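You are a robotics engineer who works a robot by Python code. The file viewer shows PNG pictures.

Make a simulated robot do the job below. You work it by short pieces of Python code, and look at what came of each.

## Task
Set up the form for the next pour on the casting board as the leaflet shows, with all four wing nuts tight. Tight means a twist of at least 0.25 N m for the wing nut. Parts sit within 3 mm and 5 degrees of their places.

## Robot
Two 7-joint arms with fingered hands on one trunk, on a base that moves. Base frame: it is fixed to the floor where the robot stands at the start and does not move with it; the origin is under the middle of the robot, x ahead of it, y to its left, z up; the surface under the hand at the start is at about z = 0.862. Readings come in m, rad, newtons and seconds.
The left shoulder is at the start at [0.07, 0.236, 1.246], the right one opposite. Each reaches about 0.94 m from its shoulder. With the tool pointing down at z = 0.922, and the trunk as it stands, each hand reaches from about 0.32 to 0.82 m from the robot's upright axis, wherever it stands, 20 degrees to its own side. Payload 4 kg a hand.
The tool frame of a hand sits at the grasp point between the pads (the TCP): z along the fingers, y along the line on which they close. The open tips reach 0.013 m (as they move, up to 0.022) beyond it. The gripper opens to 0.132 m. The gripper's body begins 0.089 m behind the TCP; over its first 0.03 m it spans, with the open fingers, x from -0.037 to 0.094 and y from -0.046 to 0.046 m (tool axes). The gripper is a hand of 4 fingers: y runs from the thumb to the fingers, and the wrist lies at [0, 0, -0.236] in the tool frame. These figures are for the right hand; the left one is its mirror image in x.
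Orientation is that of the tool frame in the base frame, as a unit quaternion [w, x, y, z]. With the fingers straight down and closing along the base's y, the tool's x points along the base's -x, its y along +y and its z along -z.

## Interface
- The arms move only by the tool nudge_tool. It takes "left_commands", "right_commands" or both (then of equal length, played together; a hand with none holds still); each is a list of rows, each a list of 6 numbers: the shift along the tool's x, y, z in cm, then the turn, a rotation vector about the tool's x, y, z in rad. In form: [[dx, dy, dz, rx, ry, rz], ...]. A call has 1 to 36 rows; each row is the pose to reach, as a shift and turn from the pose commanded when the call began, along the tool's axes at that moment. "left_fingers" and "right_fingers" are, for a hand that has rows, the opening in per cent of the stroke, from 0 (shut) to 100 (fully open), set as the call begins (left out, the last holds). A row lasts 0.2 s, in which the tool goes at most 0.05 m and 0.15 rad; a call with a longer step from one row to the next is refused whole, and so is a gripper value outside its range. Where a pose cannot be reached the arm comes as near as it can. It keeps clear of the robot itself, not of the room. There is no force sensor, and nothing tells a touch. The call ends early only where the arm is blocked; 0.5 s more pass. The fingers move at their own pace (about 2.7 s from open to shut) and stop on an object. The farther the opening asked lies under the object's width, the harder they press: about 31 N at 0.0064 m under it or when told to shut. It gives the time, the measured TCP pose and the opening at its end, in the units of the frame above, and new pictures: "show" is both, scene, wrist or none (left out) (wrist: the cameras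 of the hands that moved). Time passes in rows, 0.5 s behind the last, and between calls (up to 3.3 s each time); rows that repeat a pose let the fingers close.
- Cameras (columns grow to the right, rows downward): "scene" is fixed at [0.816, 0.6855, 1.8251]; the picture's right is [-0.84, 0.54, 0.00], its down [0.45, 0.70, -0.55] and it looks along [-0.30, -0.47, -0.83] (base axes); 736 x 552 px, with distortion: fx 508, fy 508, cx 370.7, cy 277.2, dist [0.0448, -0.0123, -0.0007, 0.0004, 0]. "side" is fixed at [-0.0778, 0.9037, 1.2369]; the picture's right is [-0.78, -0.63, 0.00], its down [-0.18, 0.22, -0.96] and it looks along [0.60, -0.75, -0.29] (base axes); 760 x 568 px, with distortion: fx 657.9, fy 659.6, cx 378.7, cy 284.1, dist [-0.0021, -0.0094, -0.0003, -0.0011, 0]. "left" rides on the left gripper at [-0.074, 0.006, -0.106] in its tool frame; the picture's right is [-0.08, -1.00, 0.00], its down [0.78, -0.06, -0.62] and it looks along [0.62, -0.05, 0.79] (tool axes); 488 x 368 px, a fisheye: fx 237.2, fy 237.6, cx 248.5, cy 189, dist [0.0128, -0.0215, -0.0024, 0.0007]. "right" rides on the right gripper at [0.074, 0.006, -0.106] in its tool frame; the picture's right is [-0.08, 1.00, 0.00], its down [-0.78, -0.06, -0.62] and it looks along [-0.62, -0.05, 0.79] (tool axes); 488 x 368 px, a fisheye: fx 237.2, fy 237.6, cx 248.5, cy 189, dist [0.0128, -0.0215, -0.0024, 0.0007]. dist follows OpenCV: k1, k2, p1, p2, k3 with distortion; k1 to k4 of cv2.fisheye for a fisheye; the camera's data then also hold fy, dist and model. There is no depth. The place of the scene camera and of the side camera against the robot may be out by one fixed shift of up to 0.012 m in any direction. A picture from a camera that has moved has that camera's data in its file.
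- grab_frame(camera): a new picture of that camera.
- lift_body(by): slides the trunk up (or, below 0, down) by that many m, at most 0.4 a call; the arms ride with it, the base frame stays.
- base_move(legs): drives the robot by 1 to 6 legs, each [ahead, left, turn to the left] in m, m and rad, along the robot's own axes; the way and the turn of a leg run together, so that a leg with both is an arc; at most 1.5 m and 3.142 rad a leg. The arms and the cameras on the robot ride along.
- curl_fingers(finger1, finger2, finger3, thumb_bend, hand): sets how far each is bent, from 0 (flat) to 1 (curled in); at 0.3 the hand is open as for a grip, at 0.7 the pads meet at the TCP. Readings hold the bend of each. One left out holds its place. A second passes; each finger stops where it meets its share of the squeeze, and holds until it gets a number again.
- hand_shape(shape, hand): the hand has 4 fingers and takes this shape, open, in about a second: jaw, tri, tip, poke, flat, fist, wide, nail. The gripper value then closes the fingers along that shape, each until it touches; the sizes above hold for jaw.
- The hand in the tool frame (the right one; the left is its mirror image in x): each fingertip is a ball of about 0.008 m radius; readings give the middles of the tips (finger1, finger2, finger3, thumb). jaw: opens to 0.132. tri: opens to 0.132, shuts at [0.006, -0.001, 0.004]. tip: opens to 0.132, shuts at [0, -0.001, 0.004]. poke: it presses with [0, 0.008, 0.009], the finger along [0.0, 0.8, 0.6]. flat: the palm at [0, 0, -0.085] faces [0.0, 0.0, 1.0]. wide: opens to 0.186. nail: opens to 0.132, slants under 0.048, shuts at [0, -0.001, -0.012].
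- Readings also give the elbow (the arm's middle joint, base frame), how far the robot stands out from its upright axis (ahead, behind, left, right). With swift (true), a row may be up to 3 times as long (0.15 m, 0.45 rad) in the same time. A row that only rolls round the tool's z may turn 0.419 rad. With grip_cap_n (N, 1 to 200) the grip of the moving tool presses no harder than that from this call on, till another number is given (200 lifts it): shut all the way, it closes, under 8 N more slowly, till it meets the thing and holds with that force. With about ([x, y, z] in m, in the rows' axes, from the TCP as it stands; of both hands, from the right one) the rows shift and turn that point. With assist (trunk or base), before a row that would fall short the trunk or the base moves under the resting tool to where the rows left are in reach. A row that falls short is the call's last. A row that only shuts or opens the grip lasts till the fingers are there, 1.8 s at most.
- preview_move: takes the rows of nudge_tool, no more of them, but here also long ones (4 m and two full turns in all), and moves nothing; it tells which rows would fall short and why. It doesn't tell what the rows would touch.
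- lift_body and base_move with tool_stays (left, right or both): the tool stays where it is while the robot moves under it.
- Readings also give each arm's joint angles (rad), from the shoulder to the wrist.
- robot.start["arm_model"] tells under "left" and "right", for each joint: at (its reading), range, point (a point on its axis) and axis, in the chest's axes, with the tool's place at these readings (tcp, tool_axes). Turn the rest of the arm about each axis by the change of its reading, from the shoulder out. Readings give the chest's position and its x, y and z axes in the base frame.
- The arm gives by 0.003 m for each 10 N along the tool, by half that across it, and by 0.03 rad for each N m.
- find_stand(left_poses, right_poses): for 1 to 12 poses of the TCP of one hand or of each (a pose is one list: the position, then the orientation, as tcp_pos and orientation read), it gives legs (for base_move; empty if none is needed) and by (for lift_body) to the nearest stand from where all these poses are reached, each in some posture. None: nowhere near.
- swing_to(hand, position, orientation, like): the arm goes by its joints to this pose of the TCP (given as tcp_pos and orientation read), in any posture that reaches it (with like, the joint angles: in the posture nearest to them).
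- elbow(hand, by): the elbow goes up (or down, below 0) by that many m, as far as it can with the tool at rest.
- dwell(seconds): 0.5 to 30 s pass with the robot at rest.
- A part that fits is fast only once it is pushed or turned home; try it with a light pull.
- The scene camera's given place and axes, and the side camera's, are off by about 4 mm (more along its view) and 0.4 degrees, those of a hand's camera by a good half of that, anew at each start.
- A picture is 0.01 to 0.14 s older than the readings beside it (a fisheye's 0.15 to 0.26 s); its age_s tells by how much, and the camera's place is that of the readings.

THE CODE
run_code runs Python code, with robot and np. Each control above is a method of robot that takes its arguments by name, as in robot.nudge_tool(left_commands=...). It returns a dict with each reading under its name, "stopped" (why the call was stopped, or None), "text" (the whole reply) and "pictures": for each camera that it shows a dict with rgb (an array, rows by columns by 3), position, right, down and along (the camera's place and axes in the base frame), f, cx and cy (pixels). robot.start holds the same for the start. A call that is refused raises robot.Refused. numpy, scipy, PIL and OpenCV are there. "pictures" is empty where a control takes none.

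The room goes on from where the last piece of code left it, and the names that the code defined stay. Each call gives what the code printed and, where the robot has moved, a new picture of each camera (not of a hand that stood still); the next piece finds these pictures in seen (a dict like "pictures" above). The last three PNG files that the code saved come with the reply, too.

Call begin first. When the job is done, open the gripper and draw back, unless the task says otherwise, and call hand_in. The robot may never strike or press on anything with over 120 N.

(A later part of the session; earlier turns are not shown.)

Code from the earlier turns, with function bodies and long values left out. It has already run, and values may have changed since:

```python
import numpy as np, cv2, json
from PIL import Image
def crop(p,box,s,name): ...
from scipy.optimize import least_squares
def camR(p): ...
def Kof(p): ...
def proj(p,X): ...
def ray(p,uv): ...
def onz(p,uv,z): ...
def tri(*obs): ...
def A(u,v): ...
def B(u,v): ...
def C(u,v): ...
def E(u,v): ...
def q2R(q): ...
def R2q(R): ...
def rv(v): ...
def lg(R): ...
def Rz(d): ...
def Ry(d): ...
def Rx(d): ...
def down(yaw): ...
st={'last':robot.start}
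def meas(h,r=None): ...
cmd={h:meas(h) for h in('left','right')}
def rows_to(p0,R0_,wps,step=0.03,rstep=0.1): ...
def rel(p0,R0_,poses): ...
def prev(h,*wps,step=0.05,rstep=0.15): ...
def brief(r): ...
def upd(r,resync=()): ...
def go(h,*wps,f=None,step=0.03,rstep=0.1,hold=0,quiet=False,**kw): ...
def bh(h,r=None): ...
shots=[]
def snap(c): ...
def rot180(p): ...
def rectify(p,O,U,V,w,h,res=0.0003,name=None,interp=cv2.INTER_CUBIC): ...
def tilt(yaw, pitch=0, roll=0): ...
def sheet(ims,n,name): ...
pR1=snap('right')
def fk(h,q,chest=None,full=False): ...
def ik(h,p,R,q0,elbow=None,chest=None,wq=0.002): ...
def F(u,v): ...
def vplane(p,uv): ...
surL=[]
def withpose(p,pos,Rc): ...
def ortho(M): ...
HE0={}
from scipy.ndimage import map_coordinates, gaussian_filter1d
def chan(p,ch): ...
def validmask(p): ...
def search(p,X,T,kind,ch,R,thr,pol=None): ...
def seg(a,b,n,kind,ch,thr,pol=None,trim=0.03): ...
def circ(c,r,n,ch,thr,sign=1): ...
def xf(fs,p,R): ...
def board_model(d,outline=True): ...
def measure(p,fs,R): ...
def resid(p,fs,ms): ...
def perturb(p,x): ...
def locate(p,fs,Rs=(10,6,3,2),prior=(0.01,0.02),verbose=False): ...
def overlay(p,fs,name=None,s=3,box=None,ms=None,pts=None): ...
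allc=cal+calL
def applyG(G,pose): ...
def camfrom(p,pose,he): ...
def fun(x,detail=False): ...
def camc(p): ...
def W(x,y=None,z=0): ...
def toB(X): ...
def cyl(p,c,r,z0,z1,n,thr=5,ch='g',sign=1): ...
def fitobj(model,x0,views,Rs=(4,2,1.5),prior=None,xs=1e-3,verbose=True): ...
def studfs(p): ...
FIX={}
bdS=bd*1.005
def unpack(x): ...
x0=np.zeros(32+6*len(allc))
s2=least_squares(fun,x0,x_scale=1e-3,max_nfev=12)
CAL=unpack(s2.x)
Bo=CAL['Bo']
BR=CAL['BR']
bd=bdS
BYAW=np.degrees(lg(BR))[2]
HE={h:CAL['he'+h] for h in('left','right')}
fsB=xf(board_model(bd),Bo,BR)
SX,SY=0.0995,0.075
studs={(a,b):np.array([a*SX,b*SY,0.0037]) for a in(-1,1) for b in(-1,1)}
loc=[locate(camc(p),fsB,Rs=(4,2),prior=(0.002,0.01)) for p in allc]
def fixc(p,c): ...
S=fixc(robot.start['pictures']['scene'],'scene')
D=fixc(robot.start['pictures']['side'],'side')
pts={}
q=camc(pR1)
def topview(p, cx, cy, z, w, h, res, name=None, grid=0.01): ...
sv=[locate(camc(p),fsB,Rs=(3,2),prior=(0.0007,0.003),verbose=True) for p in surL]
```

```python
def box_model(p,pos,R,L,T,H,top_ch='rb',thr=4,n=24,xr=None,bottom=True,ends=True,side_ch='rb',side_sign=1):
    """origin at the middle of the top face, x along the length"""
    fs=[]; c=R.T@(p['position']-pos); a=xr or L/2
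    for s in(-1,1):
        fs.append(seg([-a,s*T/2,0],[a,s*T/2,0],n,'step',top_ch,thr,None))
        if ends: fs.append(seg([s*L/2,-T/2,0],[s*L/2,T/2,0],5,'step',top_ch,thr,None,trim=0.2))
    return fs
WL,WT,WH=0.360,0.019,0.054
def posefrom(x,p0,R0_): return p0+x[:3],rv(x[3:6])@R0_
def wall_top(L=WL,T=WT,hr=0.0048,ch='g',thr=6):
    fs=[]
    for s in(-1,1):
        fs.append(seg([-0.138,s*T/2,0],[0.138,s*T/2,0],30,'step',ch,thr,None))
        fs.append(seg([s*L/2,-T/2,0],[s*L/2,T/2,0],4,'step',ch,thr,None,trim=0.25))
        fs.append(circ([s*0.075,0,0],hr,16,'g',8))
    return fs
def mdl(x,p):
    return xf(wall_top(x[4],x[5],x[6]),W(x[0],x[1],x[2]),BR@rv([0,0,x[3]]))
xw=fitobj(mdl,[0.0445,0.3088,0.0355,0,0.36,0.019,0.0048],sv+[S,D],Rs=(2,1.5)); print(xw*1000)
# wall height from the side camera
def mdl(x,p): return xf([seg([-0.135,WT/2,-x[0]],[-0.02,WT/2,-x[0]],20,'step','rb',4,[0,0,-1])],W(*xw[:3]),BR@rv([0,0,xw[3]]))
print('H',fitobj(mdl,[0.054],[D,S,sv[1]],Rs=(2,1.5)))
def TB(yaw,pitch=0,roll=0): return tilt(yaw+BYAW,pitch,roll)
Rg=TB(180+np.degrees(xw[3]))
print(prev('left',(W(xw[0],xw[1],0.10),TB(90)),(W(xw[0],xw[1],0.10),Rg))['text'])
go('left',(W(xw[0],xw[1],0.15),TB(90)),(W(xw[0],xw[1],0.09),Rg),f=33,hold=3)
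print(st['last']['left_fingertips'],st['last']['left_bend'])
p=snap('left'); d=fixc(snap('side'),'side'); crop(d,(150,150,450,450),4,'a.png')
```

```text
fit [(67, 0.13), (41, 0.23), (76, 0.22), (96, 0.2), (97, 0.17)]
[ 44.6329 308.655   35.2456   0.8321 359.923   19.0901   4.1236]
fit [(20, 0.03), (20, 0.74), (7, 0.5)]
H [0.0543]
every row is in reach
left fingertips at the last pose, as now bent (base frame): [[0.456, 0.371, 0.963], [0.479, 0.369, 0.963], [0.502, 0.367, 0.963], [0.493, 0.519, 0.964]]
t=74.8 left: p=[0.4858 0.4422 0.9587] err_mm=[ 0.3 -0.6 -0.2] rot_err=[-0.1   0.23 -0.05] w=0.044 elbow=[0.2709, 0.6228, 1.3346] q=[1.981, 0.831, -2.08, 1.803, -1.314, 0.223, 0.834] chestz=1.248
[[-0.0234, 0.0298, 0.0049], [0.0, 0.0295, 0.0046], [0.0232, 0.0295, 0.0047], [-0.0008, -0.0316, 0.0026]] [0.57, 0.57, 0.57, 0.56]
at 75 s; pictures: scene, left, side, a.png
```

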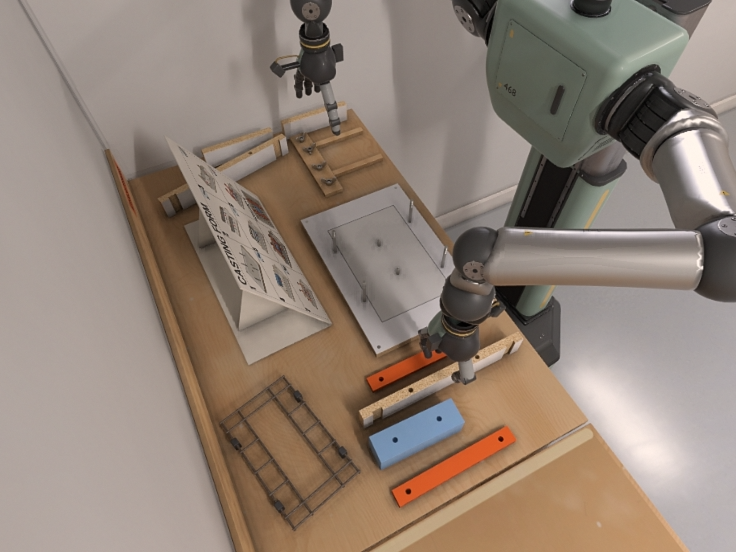

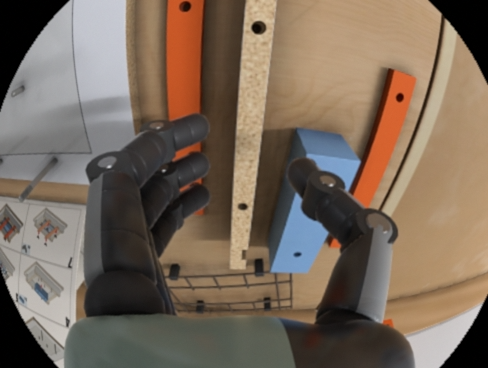

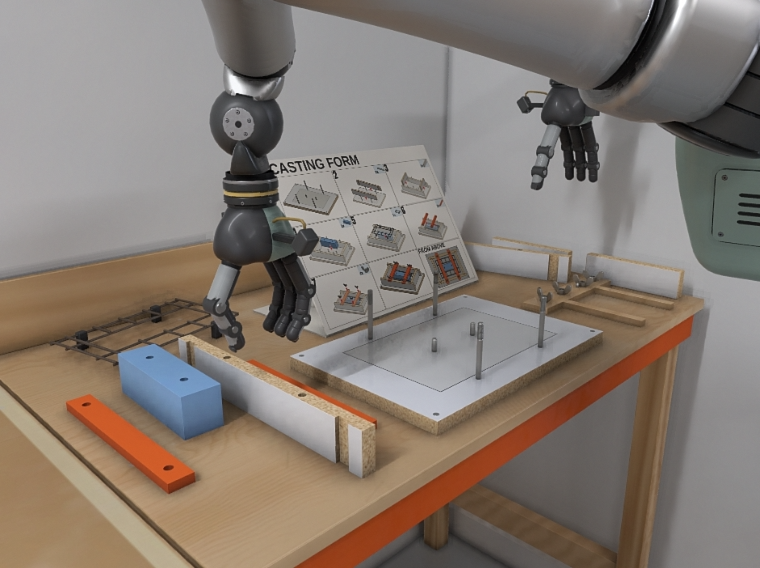

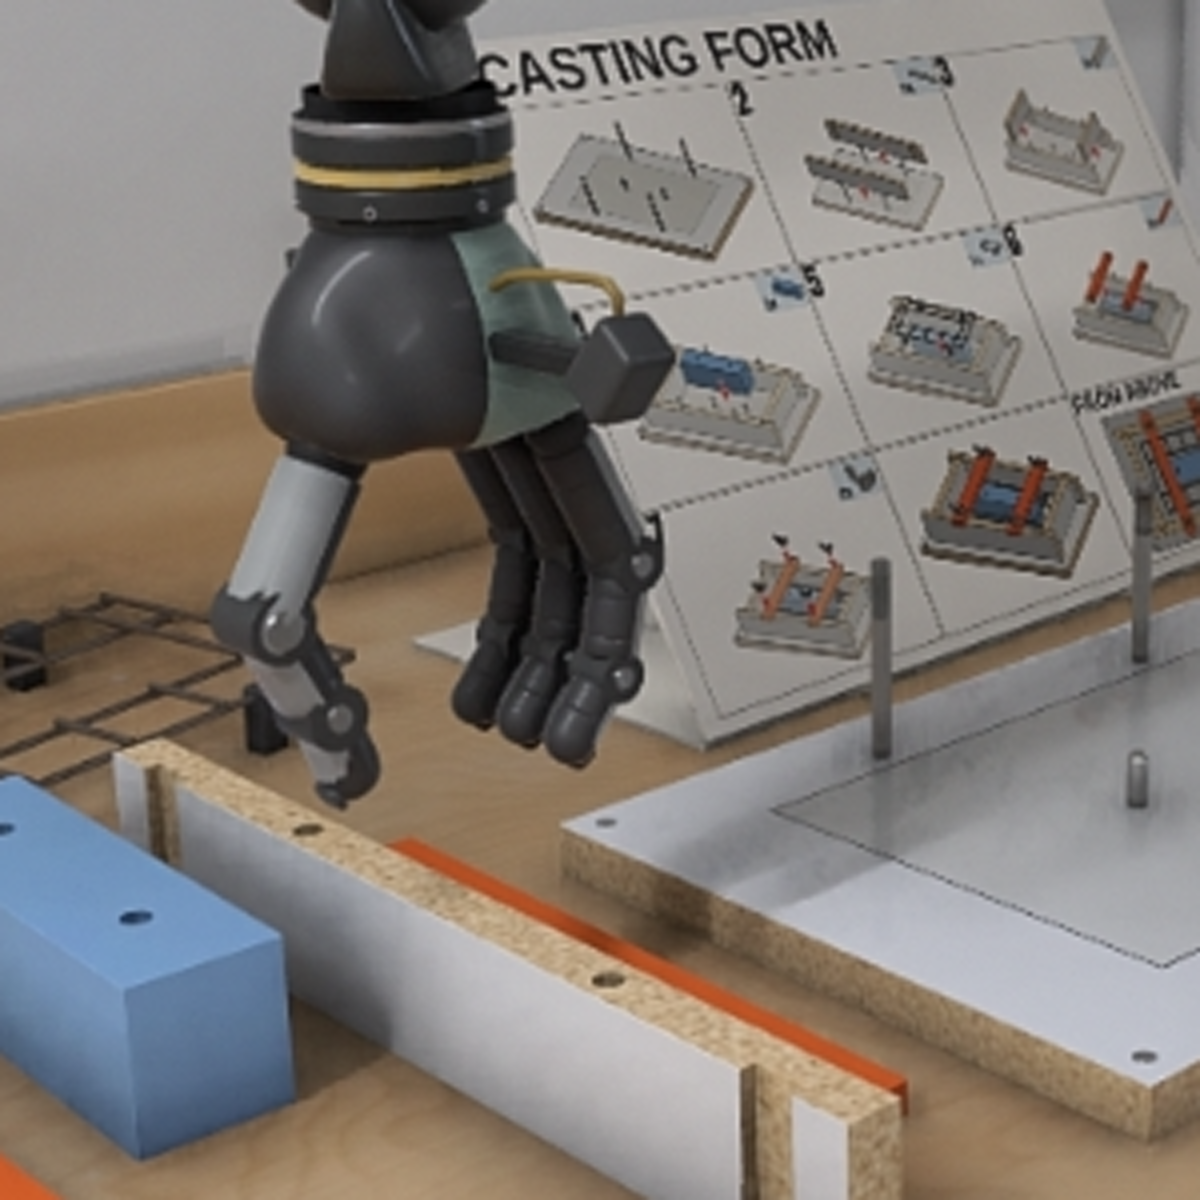

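```python
def grip(h,f,n=3,quiet=False,**kw):
    r=go(h,cmd[h],f=f,hold=n-1,quiet=True,**kw)
    if not quiet: print('w',r[h+'_gripper_width'],r[h+'_fingertips'],r[h+'_bend'])
    return r
gp=W(xw[0],xw[1],xw[2]-0.013)+Rg[:,1]*0.001
go('left',(gp,Rg),step=0.015,hold=1)
grip('left',19)
p0=snap('left')
grip('left',0,n=5,grip_cap_n=8)
p1=snap('left')
grip('left',0,n=4,grip_cap_n=200)
p2=snap('left'); d=fixc(snap('side'),'side'); crop(d,(150,250,400,490),4,'b.png')
sheet([cv2.resize(p['rgb'][:,130:380],None,fx=2,fy=2,interpolation=cv2.INTER_CUBIC) for p in (p0,p1,p2)],3,'a.png')
```

```text
t=76.2 left: p=[0.4855 0.4419 0.8895] err_mm=[ 0.1  0.1 -1.6] rot_err=[-0.1   0.35 -0.16] w=0.044 elbow=[0.2826, 0.6184, 1.3051] q=[1.871, 0.81, -2.136, 1.775, -1.194, 0.136, 0.836] chestz=1.2424
w 0.025 [[-0.0233, 0.0195, 0.0052], [-0.0008, 0.0198, 0.0049], [0.0227, 0.0203, 0.0048], [0.0, -0.0214, 0.0022]] [0.63, 0.63, 0.63, 0.62]
w 0.0155 [[-0.023, 0.0143, 0.0048], [0.0004, 0.0137, 0.005], [0.0223, 0.0145, 0.0056], [0.0006, -0.0181, 0.0029]] [0.66, 0.66, 0.66, 0.65]
w 0.0156 [[-0.023, 0.0143, 0.0048], [0.0004, 0.0137, 0.005], [0.0223, 0.0145, 0.0056], [0.0009, -0.016, 0.0038]] [0.67, 0.67, 0.67, 0.65]
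at 80 s; pictures: scene, left, side, b.png, a.png
```

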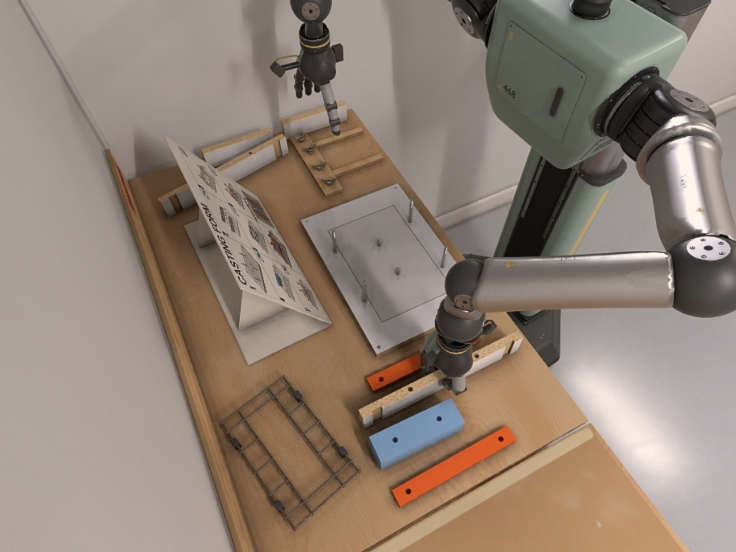

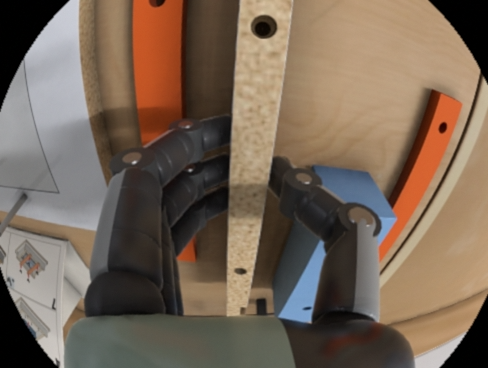

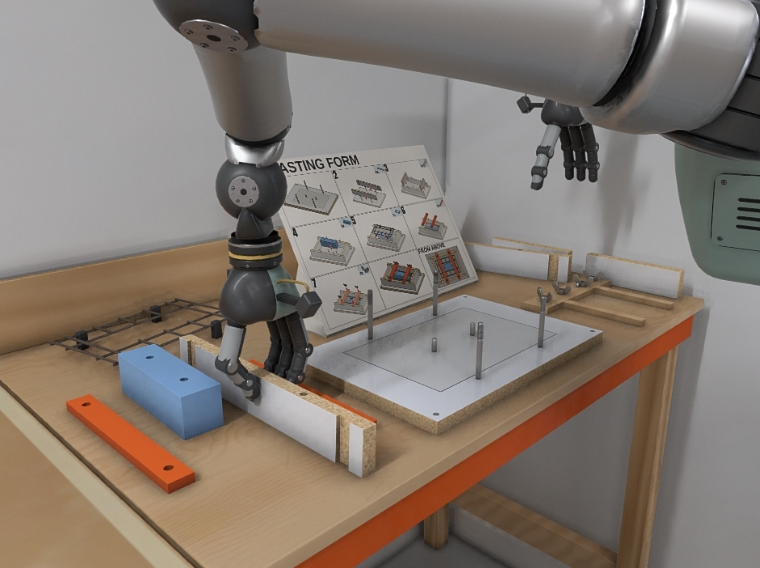

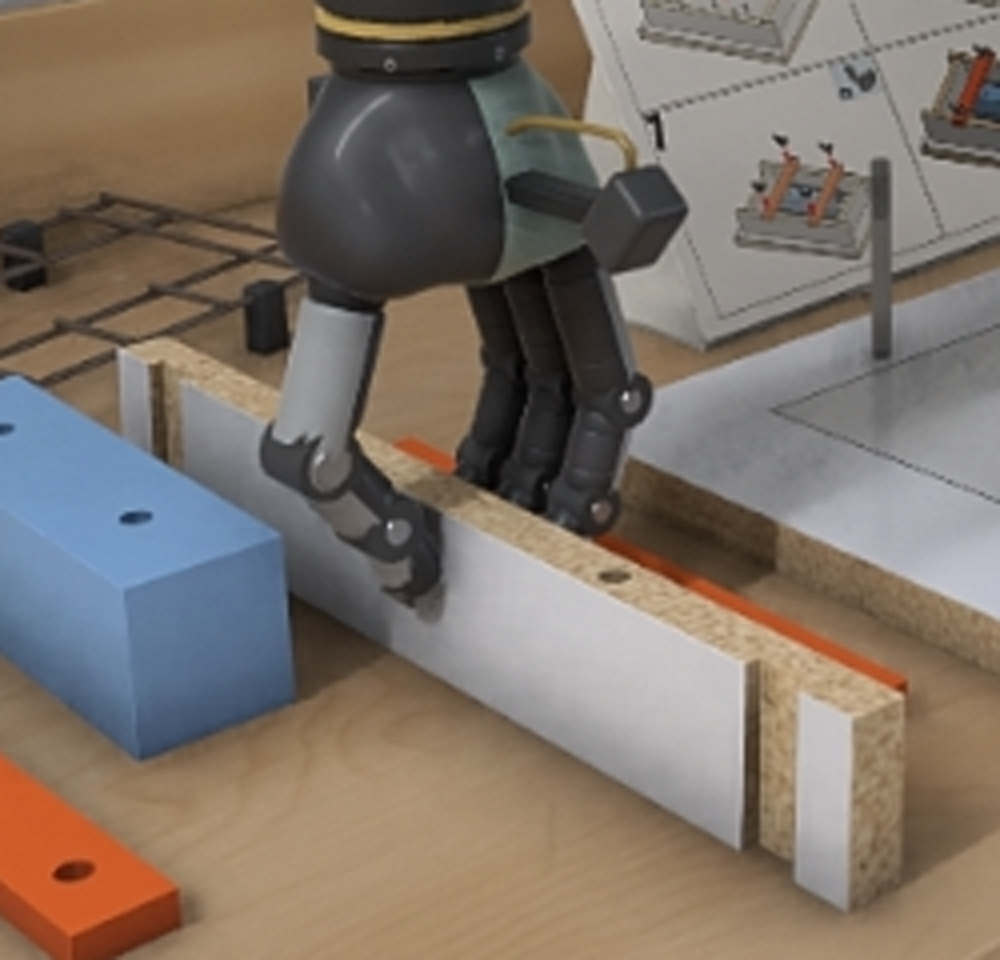

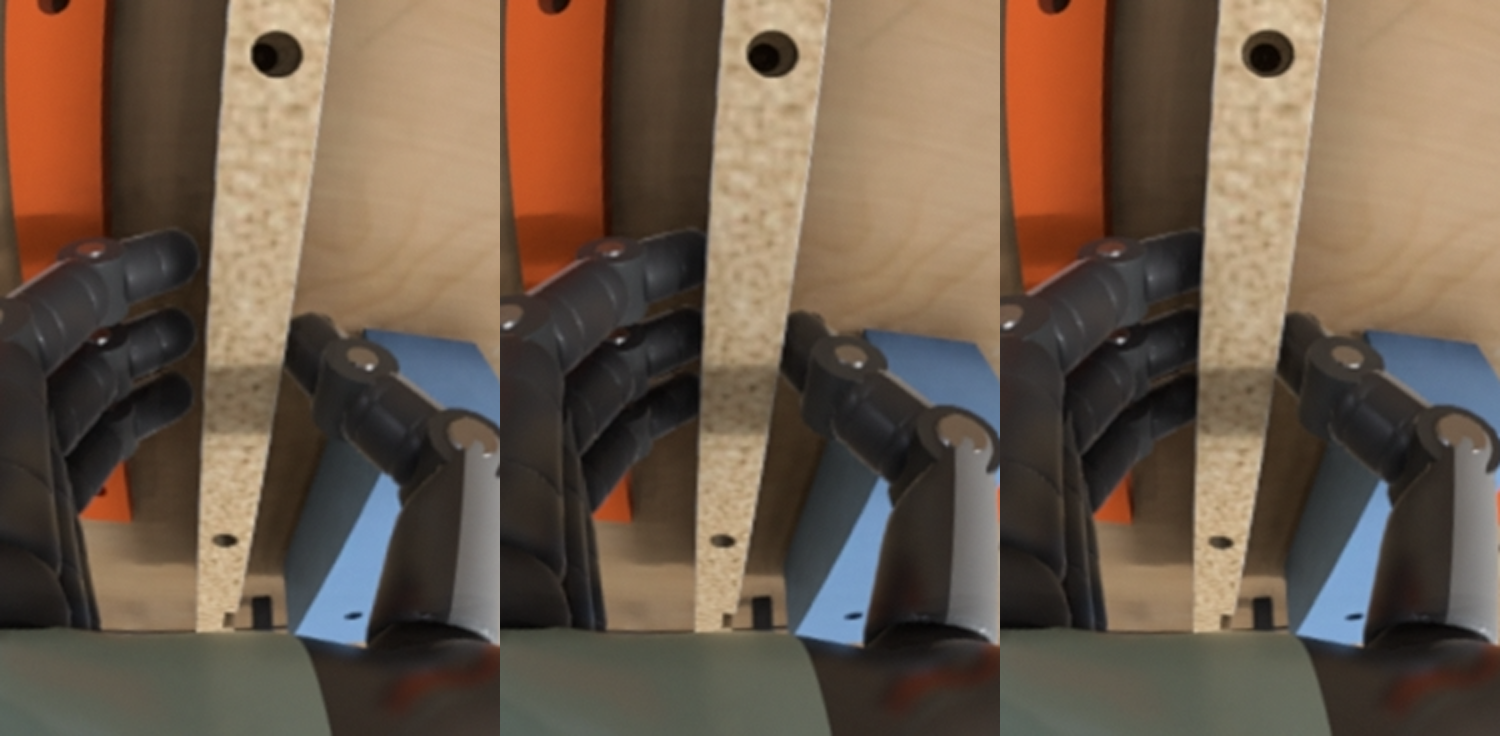

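```python
def up(h,dz): return (cmd[h][0]+[0,0,dz],cmd[h][1])
go('left',up('left',0.02),step=0.007,quiet=True)
pa=snap('left')
go('left',up('left',0.115),step=0.02,quiet=True)
wp=[(W(0.02,0.22,0.157),TB(180)),(W(-0.03,0.12,0.157),TB(90)),(W(-SX,0,0.145),TB(90))]
print(prev('left',*wp,(W(-SX,0,0.04),TB(90)))['text'])
go('left',*wp,step=0.02,rstep=0.08,hold=3)
pb=snap('left'); d=fixc(snap('side'),'side'); sc=fixc(snap('scene'),'scene')
sheet([cv2.resize(p['rgb'][:,130:380],None,fx=2.5,fy=2.5,interpolation=cv2.INTER_CUBIC) for p in (pa,pb)],2,'a.png')
```

```text
every row is in reach
left fingertips at the last pose, as now bent (base frame): [[0.301, 0.174, 0.904], [0.299, 0.151, 0.904], [0.296, 0.128, 0.904], [0.329, 0.148, 0.906]]
t=90.0 left: p=[0.3129 0.1503 1.014 ] err_mm=[1.  0.6 0.1] rot_err=[-0.07  0.25  0.1 ] w=0.0151 elbow=[0.324, 0.4231, 1.4319] q=[2.166, 0.188, -1.855, 2.197, -1.089, 0.379, 0.353] chestz=1.2465
at 90 s; pictures: scene, left, side, a.png
```

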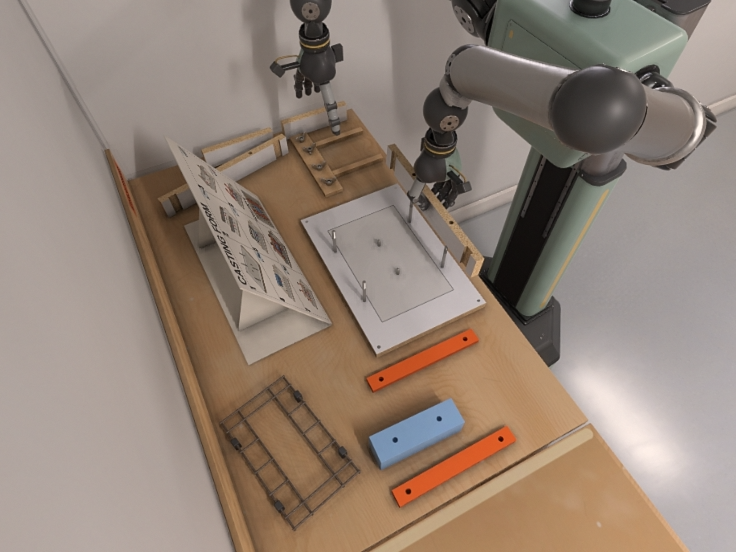

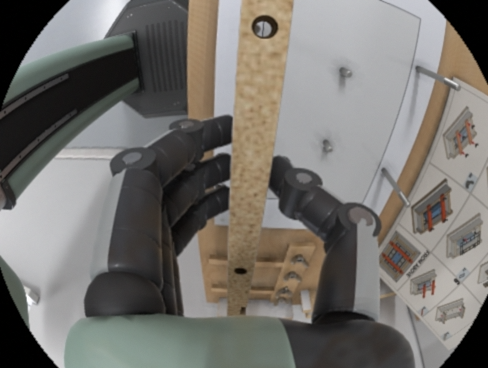

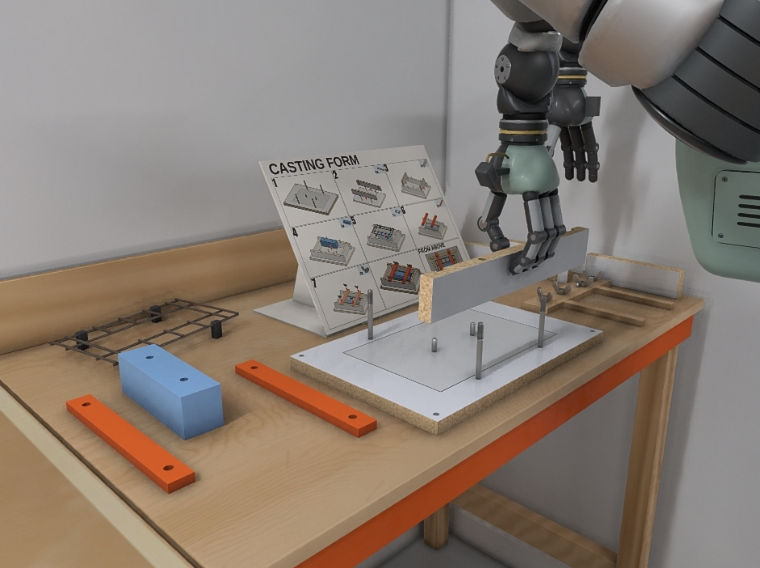

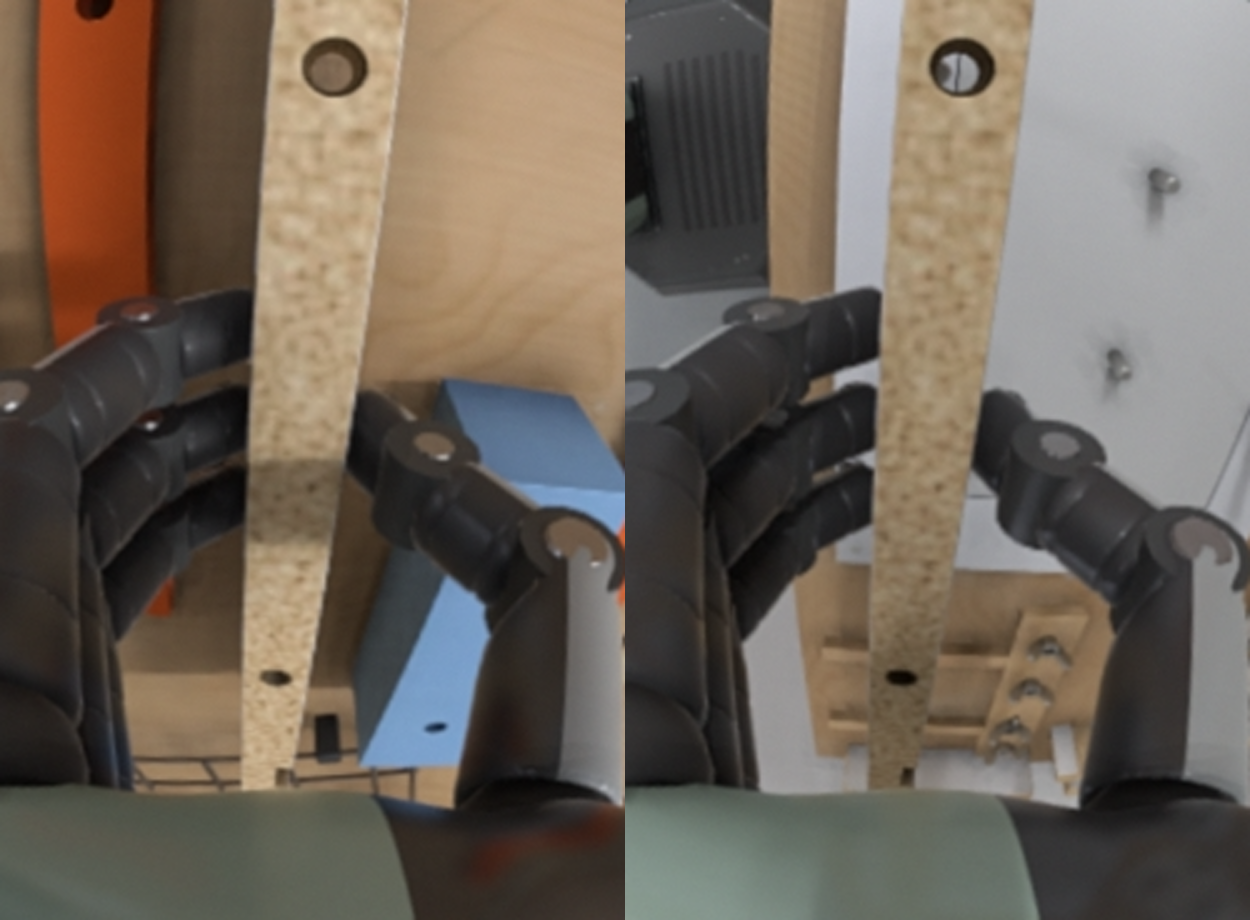

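```python
def lin(p):
    if '_lin' not in p:
        im=p['rgb'].astype(np.float32)/255; p['_lin']=np.where(im<=0.04045,im/12.92,((im+0.055)/1.055)**2.4).astype(np.float32)*255
    return p['_lin']
_chan0=chan
def chan(p,ch):
    k='_ch_'+ch
    if k not in p:
        if ch=='l': p[k]=lin(p).mean(2)
        elif ch=='lb': p[k]=lin(p)[...,2].copy()
        elif ch=='lr': p[k]=lin(p)[...,0].copy()
        elif ch=='c': p[k]=lin(p)
        else: return _chan0(p,ch)
    return p[k]
def search(p,X,T,kind,ch,R,thr,pol=None):
    uv=proj(p,X); t=proj(p,X+1e-4*T)-uv; t/=np.linalg.norm(t,axis=1,keepdims=True)+1e-12
    n=np.stack([-t[:,1],t[:,0]],1)
    if pol is not None:
        s=np.sign(((proj(p,X+1e-4*pol)-uv)*n).sum(1)); n=n*s[:,None]
    ds=0.25; o=np.arange(-R-3,R+3+1e-6,ds); a=np.array([-2,-1,0,1,2.]) if kind!='arc' else np.array([-.7,0,.7])
    Pp=uv[:,None,None,:]+o[None,:,None,None]*n[:,None,None,:]+a[None,None,:,None]*t[:,None,None,:]
    img=chan(p,ch)
    if img.ndim==3:
        Rr=np.sqrt(sum(gaussian_filter1d(map_coordinates(img[...,c],[Pp[...,1],Pp[...,0]],order=1,mode='nearest').mean(2),0.7/ds,axis=1,order=1)**2 for c in range(3))/3)/ds
    else:
        I=map_coordinates(img,[Pp[...,1],Pp[...,0]],order=1,mode='nearest').mean(2)
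        if kind=='ridge': Rr=gaussian_filter1d(I,0.9/ds,axis=1,order=2)/ds**2
        else:
            Rr=gaussian_filter1d(I,0.7/ds,axis=1,order=1)/ds
            if pol is None: Rr=np.abs(Rr)
    k=int(3/ds); Rc=Rr[:,k:-k]*np.exp(-0.5*(o[k:-k]/(1.5*R))**2); i=Rc.argmax(1)+k; N=np.arange(len(X))
    for it in range(3):
        i=np.clip(i+(Rr[N,i+1]>Rr[N,i]).astype(int)-((Rr[N,i-1]>Rr[N,i])&(Rr[N,i+1]<=Rr[N,i])).astype(int),k,len(o)-k-1)
    y0,y1,y2=Rr[N,i-1],Rr[N,i],Rr[N,i+1]
    off=o[i]+ds*np.clip(0.5*(y0-y2)/(y0-2*y1+y2-1e-9),-1,1)
    m=uv+off[:,None]*n
    vm=validmask(p)
    ok=(y1>thr)&(i>k)&(i<len(o)-k-1)&(map_coordinates(vm,[m[:,1],m[:,0]],order=0,cval=0)>0)&(map_coordinates(vm,[uv[:,1],uv[:,0]],order=0,cval=0)>0)&(((X-p['position'])@p['along'])>0)
    return m,n,ok
def circ(c,r,n,ch,thr,sign=1):
    th=np.arange(n)*2*np.pi/n; e=np.stack([np.cos(th),np.sin(th),0*th],1)
    return dict(X=np.asarray(c,float)+r*e,T=np.stack([-np.sin(th),np.cos(th),0*th],1),kind='arc',ch=ch,thr=thr,pol=sign*e)
c=W(SX,SY); V=[p for p in loc if np.linalg.norm((p['position']-c)[:2])>0.07]
print('stud, linear',1000*fitobj(lambda x,p:cyl(p,W(x[0],x[1]),x[2],0.008,0.05,8,ch='l'),[SX,SY,0.004],V,verbose=False))
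def box_edges(cam,L,T,H,ch='c',thr=4,dens=0.01,skip=None):
    """cam: camera position in the object frame; origin at the middle of the top face"""
    vx={1:cam[0]>L/2,-1:cam[0]<-L/2}; vy={1:cam[1]>T/2,-1:cam[1]<-T/2}; vz={1:cam[2]>0,-1:cam[2]<-H}; zz={1:0,-1:-H}
    fs=[]
    def add(a,b):
        l=np.linalg.norm(np.subtract(b,a)); fs.append(seg(a,b,max(3,int(l/dens)),'step',ch,thr,None,trim=min(0.3,0.004/l)))
    for a in(-1,1):
        for b in(-1,1):
            if vy[a] or vz[b]: add([-L/2,a*T/2,zz[b]],[L/2,a*T/2,zz[b]])
            if vx[a] or vz[b]: add([a*L/2,-T/2,zz[b]],[a*L/2,T/2,zz[b]])
            if vx[a] or vy[b]: add([a*L/2,b*T/2,0],[a*L/2,b*T/2,-H])
    return fs
def darkmask(p,t=95,dil=5):
    im=p['rgb'].astype(int); m=((im.max(2)<t)&(im.max(2)-im.min(2)<16)).astype(np.uint8)
    m=cv2.morphologyEx(m,cv2.MORPH_OPEN,np.ones((7,7))); m[315:]=1
    return cv2.dilate(m,np.ones((dil,dil)))>0
def wall_fs(cam,hand):
    fs=box_edges(cam,WL,WT,WH)
    for s in(-1,1):
        fs.append(circ([s*0.075,0,0],0.0045,20 if hand else 10,'l',4))
        if hand and abs(cam[0]-s*0.075)<0.012: fs.append(circ([s*0.075,0,-WH],0.0045,20,'l',3,-1))
    return fs
def fitpose(fsfun,pose0,views,Rs=(5,3,2,1.5),prior=(0.003,0.05),verbose=True):
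    p0,R0_=pose0; x=np.zeros(6)
    for R in Rs:
        pp,RR=p0+x[:3],rv(x[3:])@R0_
        base=[fsfun(RR.T@(p['position']-pp),p['model']=='fisheye') for p in views]
        mss=[measure(p,xf(b,pp,RR),R) for p,b in zip(views,base)]
        def f(x,split=False):
            r=[resid(p,xf(b,p0+x[:3],rv(x[3:])@R0_),ms) for p,b,ms in zip(views,base,mss)]
            return r if split else np.concatenate(r+[x[:3]/prior[0],x[3:]/prior[1]])
        x=least_squares(f,x,loss='cauchy',f_scale=max(0.3,R/6),x_scale=[1e-3]*3+[1e-2]*3).x
    if verbose: print('fit',[(len(r),round(float(np.median(np.abs(r))),2) if len(r) else None) for r in f(x,True)])
    return p0+x[:3],rv(x[3:])@R0_
def show(fsfun,pose,p,name=None,s=3,box=None,extra=[],pts=None):
    fs=xf(fsfun(pose[1].T@(p['position']-pose[0]),p['model']=='fisheye'),*pose)+extra
    if box is None:
        uv=proj(p,np.vstack([f['X'] for f in fs])); H_,W_=p['rgb'].shape[:2]
        box=(max(0,int(uv[:,0].min())-25),max(0,int(uv[:,1].min())-25),min(W_,int(uv[:,0].max())+25),min(H_,int(uv[:,1].max())+25))
    return overlay(p,fs,name,s,box,measure(p,fs,1.5),pts)
def inv(P_): return -P_[1].T@P_[0],P_[1].T
def mul(P_,Q_): return P_[0]+P_[1]@Q_[0],P_[1]@Q_[1]
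def prB(n,pose,ref=np.eye(3)): print(n,np.round(1000*toB(pose[0]),2),'rot(B)',np.round(np.degrees(lg(BR.T@pose[1]@ref.T)),2))
obj0=mul(inv((gp,Rg)),(W(*xw[:3]),BR@rv([0,0,xw[3]])))
pb['mask']=darkmask(pb); pb.pop('_vm',None)
hc=camc(pb)
po=fitpose(wall_fs,mul(cmd['left'],obj0),[hc]); prB('hand only',po,Rz(-90))
po2=fitpose(wall_fs,po,[d,sc],Rs=(3,2,1.5)); prB('fixed only',po2,Rz(-90))
hl=locate(hc,fsB+studfs(hc)[4:],Rs=(3,2),prior=(0.0007,0.003),verbose=True)
po3=fitpose(wall_fs,po,[hl]); prB('hand located',po3,Rz(-90))
show(wall_fs,po3,hl,'a.png',s=3,box=(100,0,488,368),extra=fsB); show(wall_fs,po2,d,'b.png',s=5); show(wall_fs,po2,sc,'c.png',s=5)
```

```text
stud, linear [99.4892 74.9666  3.8114]
fit [(86, 0.24)]
hand only [-98.6   -0.11 159.71] rot(B) [-0.03 -2.43 -0.07]
fit [(118, 0.11), (105, 0.14)]
fixed only [-97.86   0.75 159.64] rot(B) [-0.29 -2.71  0.13]
32 (140, 0.045316116977088525) [ 1.1 -0.  -0.2] [-0.03  0.11  0.02]
fit [(86, 0.24)]
hand located [-97.66  -0.08 159.56] rot(B) [-0.06 -2.32 -0.04]
at 90 s; pictures: a.png, b.png, c.png
```

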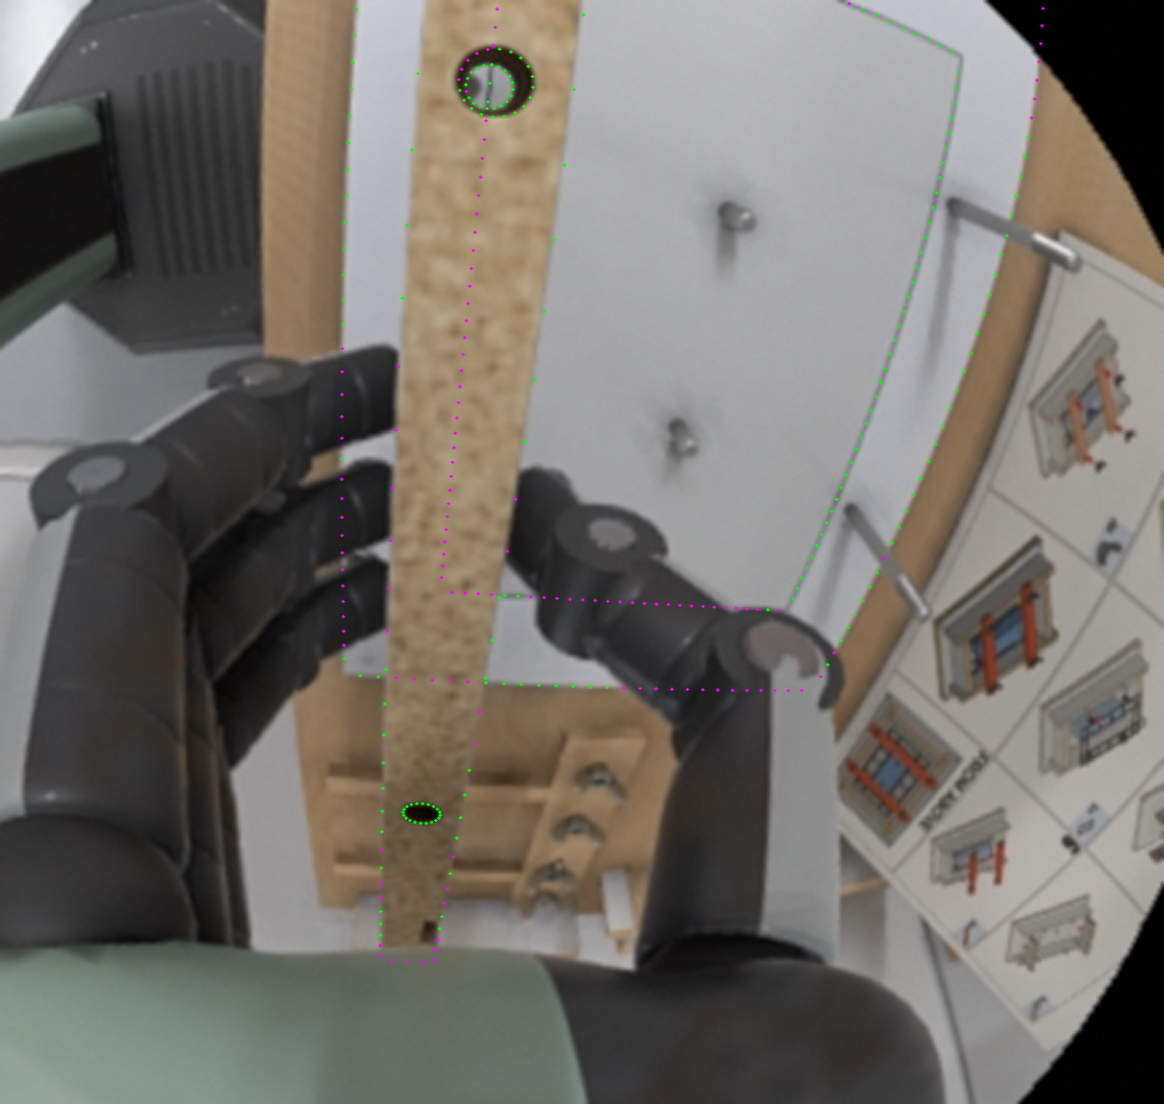

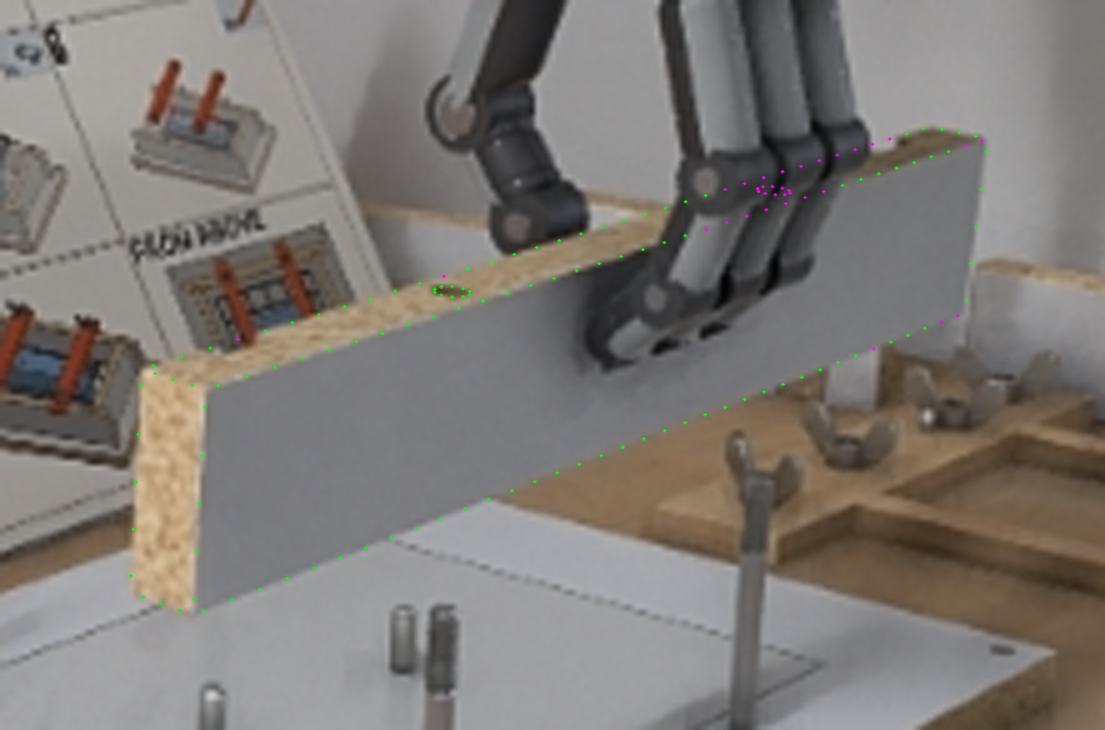

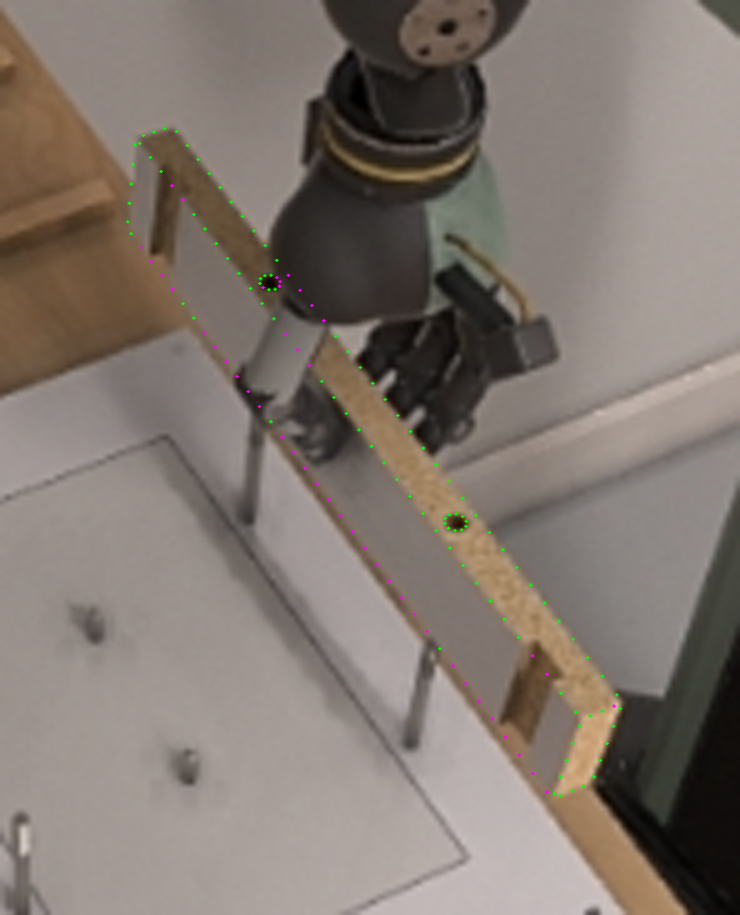

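```python
def servo(h,Pm,Pd): return mul(mul(Pd,inv(Pm)),cmd[h])
def look(h,fsfun,guess,extra=None,ref=np.eye(3),fixed=('side','scene'),prior=(0.0007,0.003),Rs=(3,2,1.5)):
    p=snap(h); p['mask']=darkmask(p); hc=camc(p)
    hl=locate(hc,fsB+extra(hc) if extra else fsB,Rs=(3,2),prior=prior,verbose=True)
    a=fitpose(fsfun,guess,[hl],Rs=Rs); prB('hand ',a,ref)
    fx=[fixc(snap(c),c) for c in fixed]
    if fx:
        b=fitpose(fsfun,a,fx,Rs=(2,1.5)); prB('fixed',b,ref)
        c=fitpose(fsfun,a,[hl]+fx,Rs=(2,1.5)); prB('all  ',c,ref)
    else: c=a
    return c,hl,fx
Pm=fitpose(wall_fs,po3,[hl,d,sc],Rs=(2,1.5)); prB('all',Pm,Rz(-90))
Pd=(W(-SX,0,0.134),BR@Rz(-90))
go('left',servo('left',Pm,Pd),step=0.008,rstep=0.02,hold=3)
Pm,hl,fx=look('left',wall_fs,Pd,lambda p:studfs(p)[4:],Rz(-90))
overlay(hl,[],'a.png',s=12,box=(230,0,300,60),pts=[W(-SX,SY,0.077)])
crop(fx[0],(400,230,600,400),6,'b.png')
```

```text
fit [(86, 0.29), (118, 0.12), (104, 0.14)]
all [-97.72   0.45 159.62] rot(B) [-0.32 -2.58  0.09]
t=91.5 left: p=[0.3102 0.1488 0.9886] err_mm=[ 0.8 -0.8  0.3] rot_err=[-0.13 -0.12  0.03] w=0.0149 elbow=[0.3329, 0.4134, 1.4192] q=[2.117, 0.162, -1.904, 2.175, -1.061, 0.351, 0.337] chestz=1.247
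35 (133, 0.0510450296073728) [ 0.1  0.  -0.5] [ 0.03 -0.12  0.02]
fit [(73, 0.2)]
hand  [-99.6    0.21 133.13] rot(B) [-0.18  0.68 -0.16]
fit [(119, 0.11), (112, 0.11)]
fixed [-100.26   -0.21  133.48] rot(B) [0.13 0.2  0.03]
fit [(72, 0.31), (119, 0.14), (109, 0.16)]
all   [-99.99  -0.25 133.38] rot(B) [0.16 0.14 0.06]
at 92 s; pictures: scene, left, side, a.png, b.png
```

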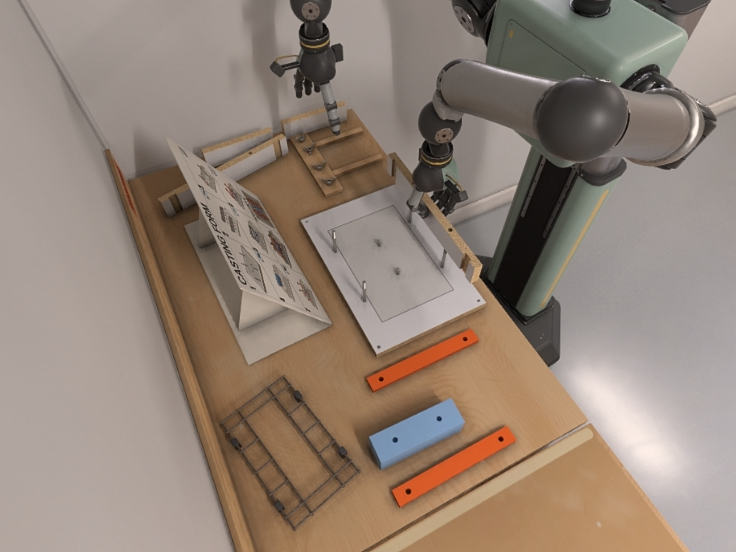

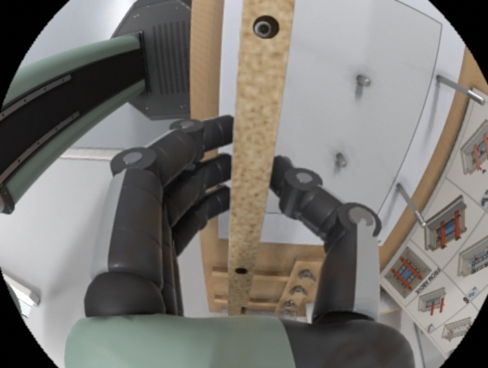

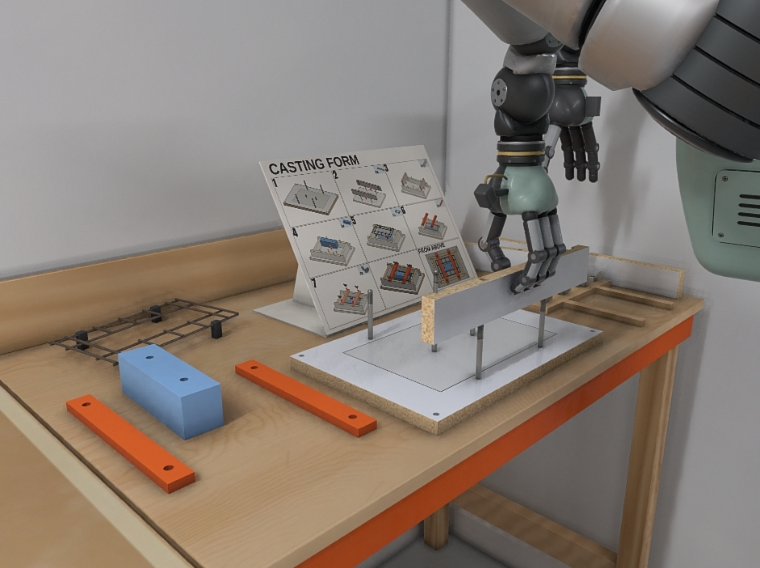

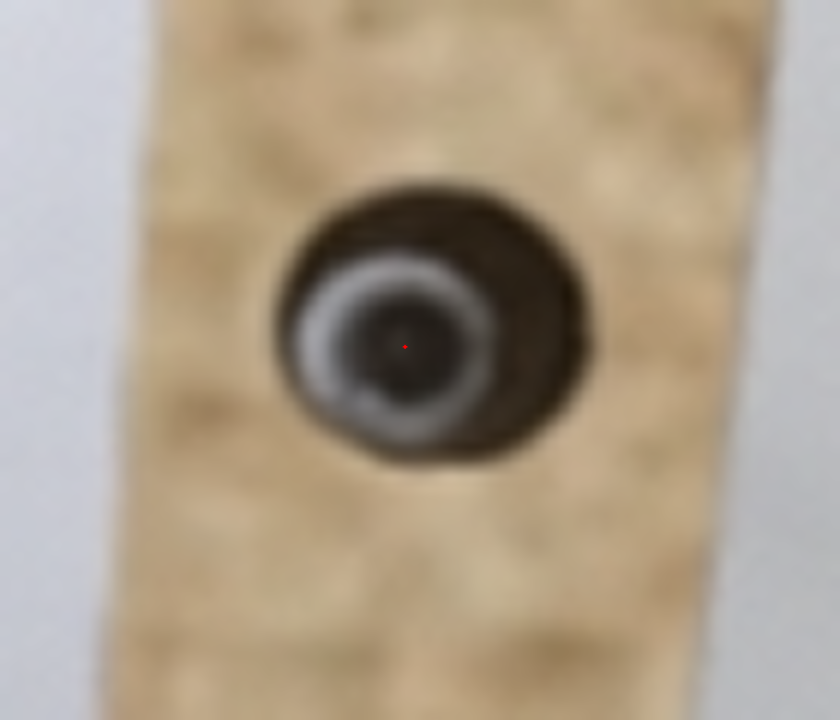

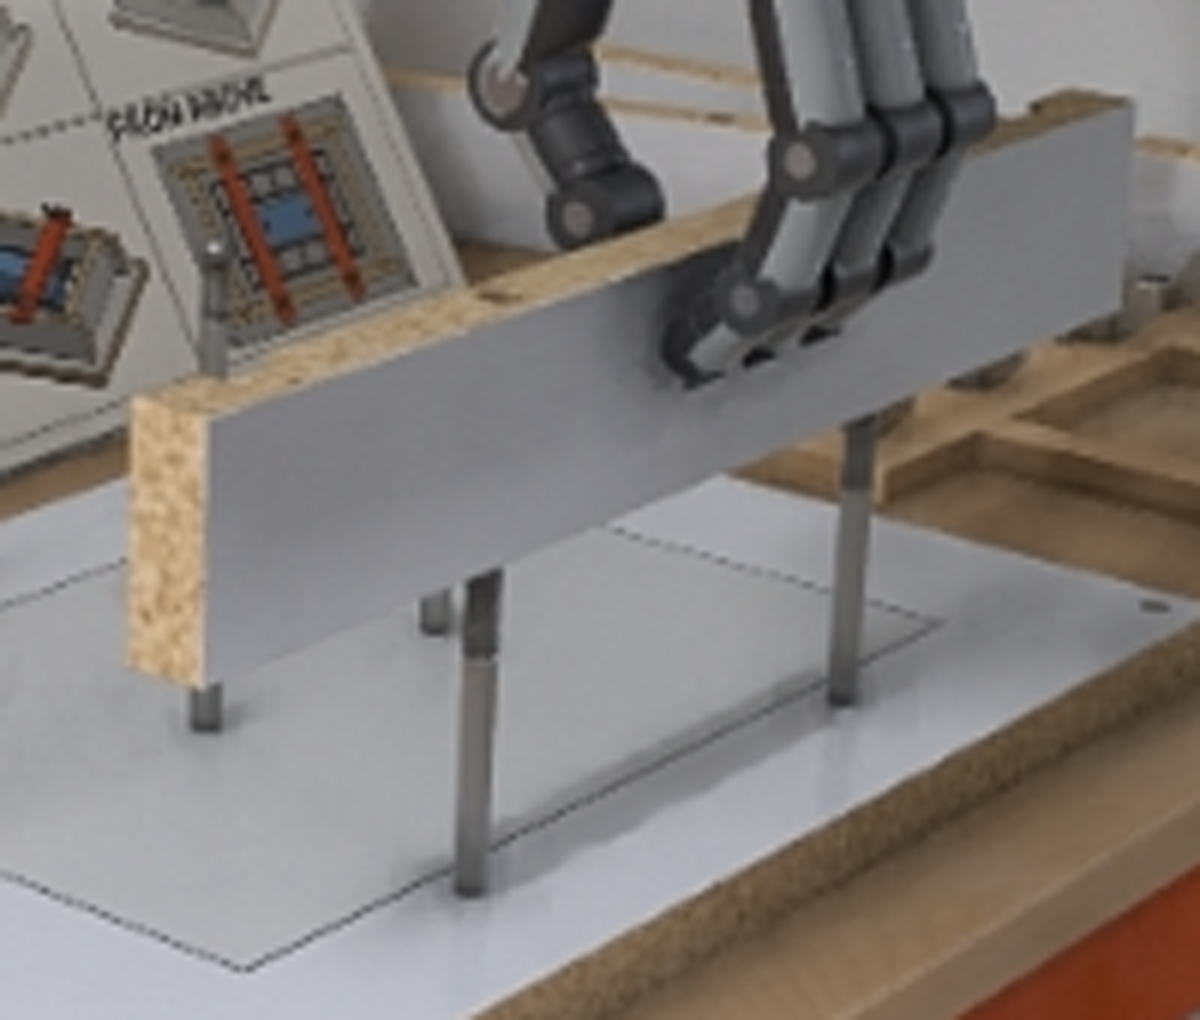

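```python
def sh(h,dx=0,dy=0,dz=0): return (cmd[h][0]+BR@np.array([dx,dy,dz])/1000,cmd[h][1])
go('left',sh('left',0.55,0.1,0),quiet=True)
go('left',sh('left',0,0,-12),step=0.002,hold=1)
Pm,hl,fx=look('left',wall_fs,(W(-SX,0,0.1215),Pd[1]),lambda p:studfs(p)[4:],Rz(-90))
overlay(hl,[],'a.png',s=12,box=(230,0,300,60),pts=[W(-SX,SY,0.077)])
```

```text
t=94.3 left: p=[0.3104 0.1495 0.9765] err_mm=[ 0.4 -0.1  0.2] rot_err=[-0.13 -0.12  0.03] w=0.0149 elbow=[0.339, 0.4074, 1.4084] q=[2.093, 0.154, -1.922, 2.173, -1.056, 0.319, 0.335] chestz=1.247
38 (128, 0.054068594194578795) [-0.1  0.1  0.8] [ 0.01 -0.09  0.04]
fit [(60, 0.23)]
hand  [-99.22   0.43 122.1 ] rot(B) [-0.46  0.   -0.16]
fit [(121, 0.1), (111, 0.1)]
fixed [-99.83   0.29 121.91] rot(B) [0.13 0.25 0.04]
fit [(60, 0.65), (121, 0.14), (111, 0.12)]
all   [-99.58   0.06 121.96] rot(B) [0.08 0.54 0.06]
at 94 s; pictures: scene, left, side, a.png
```

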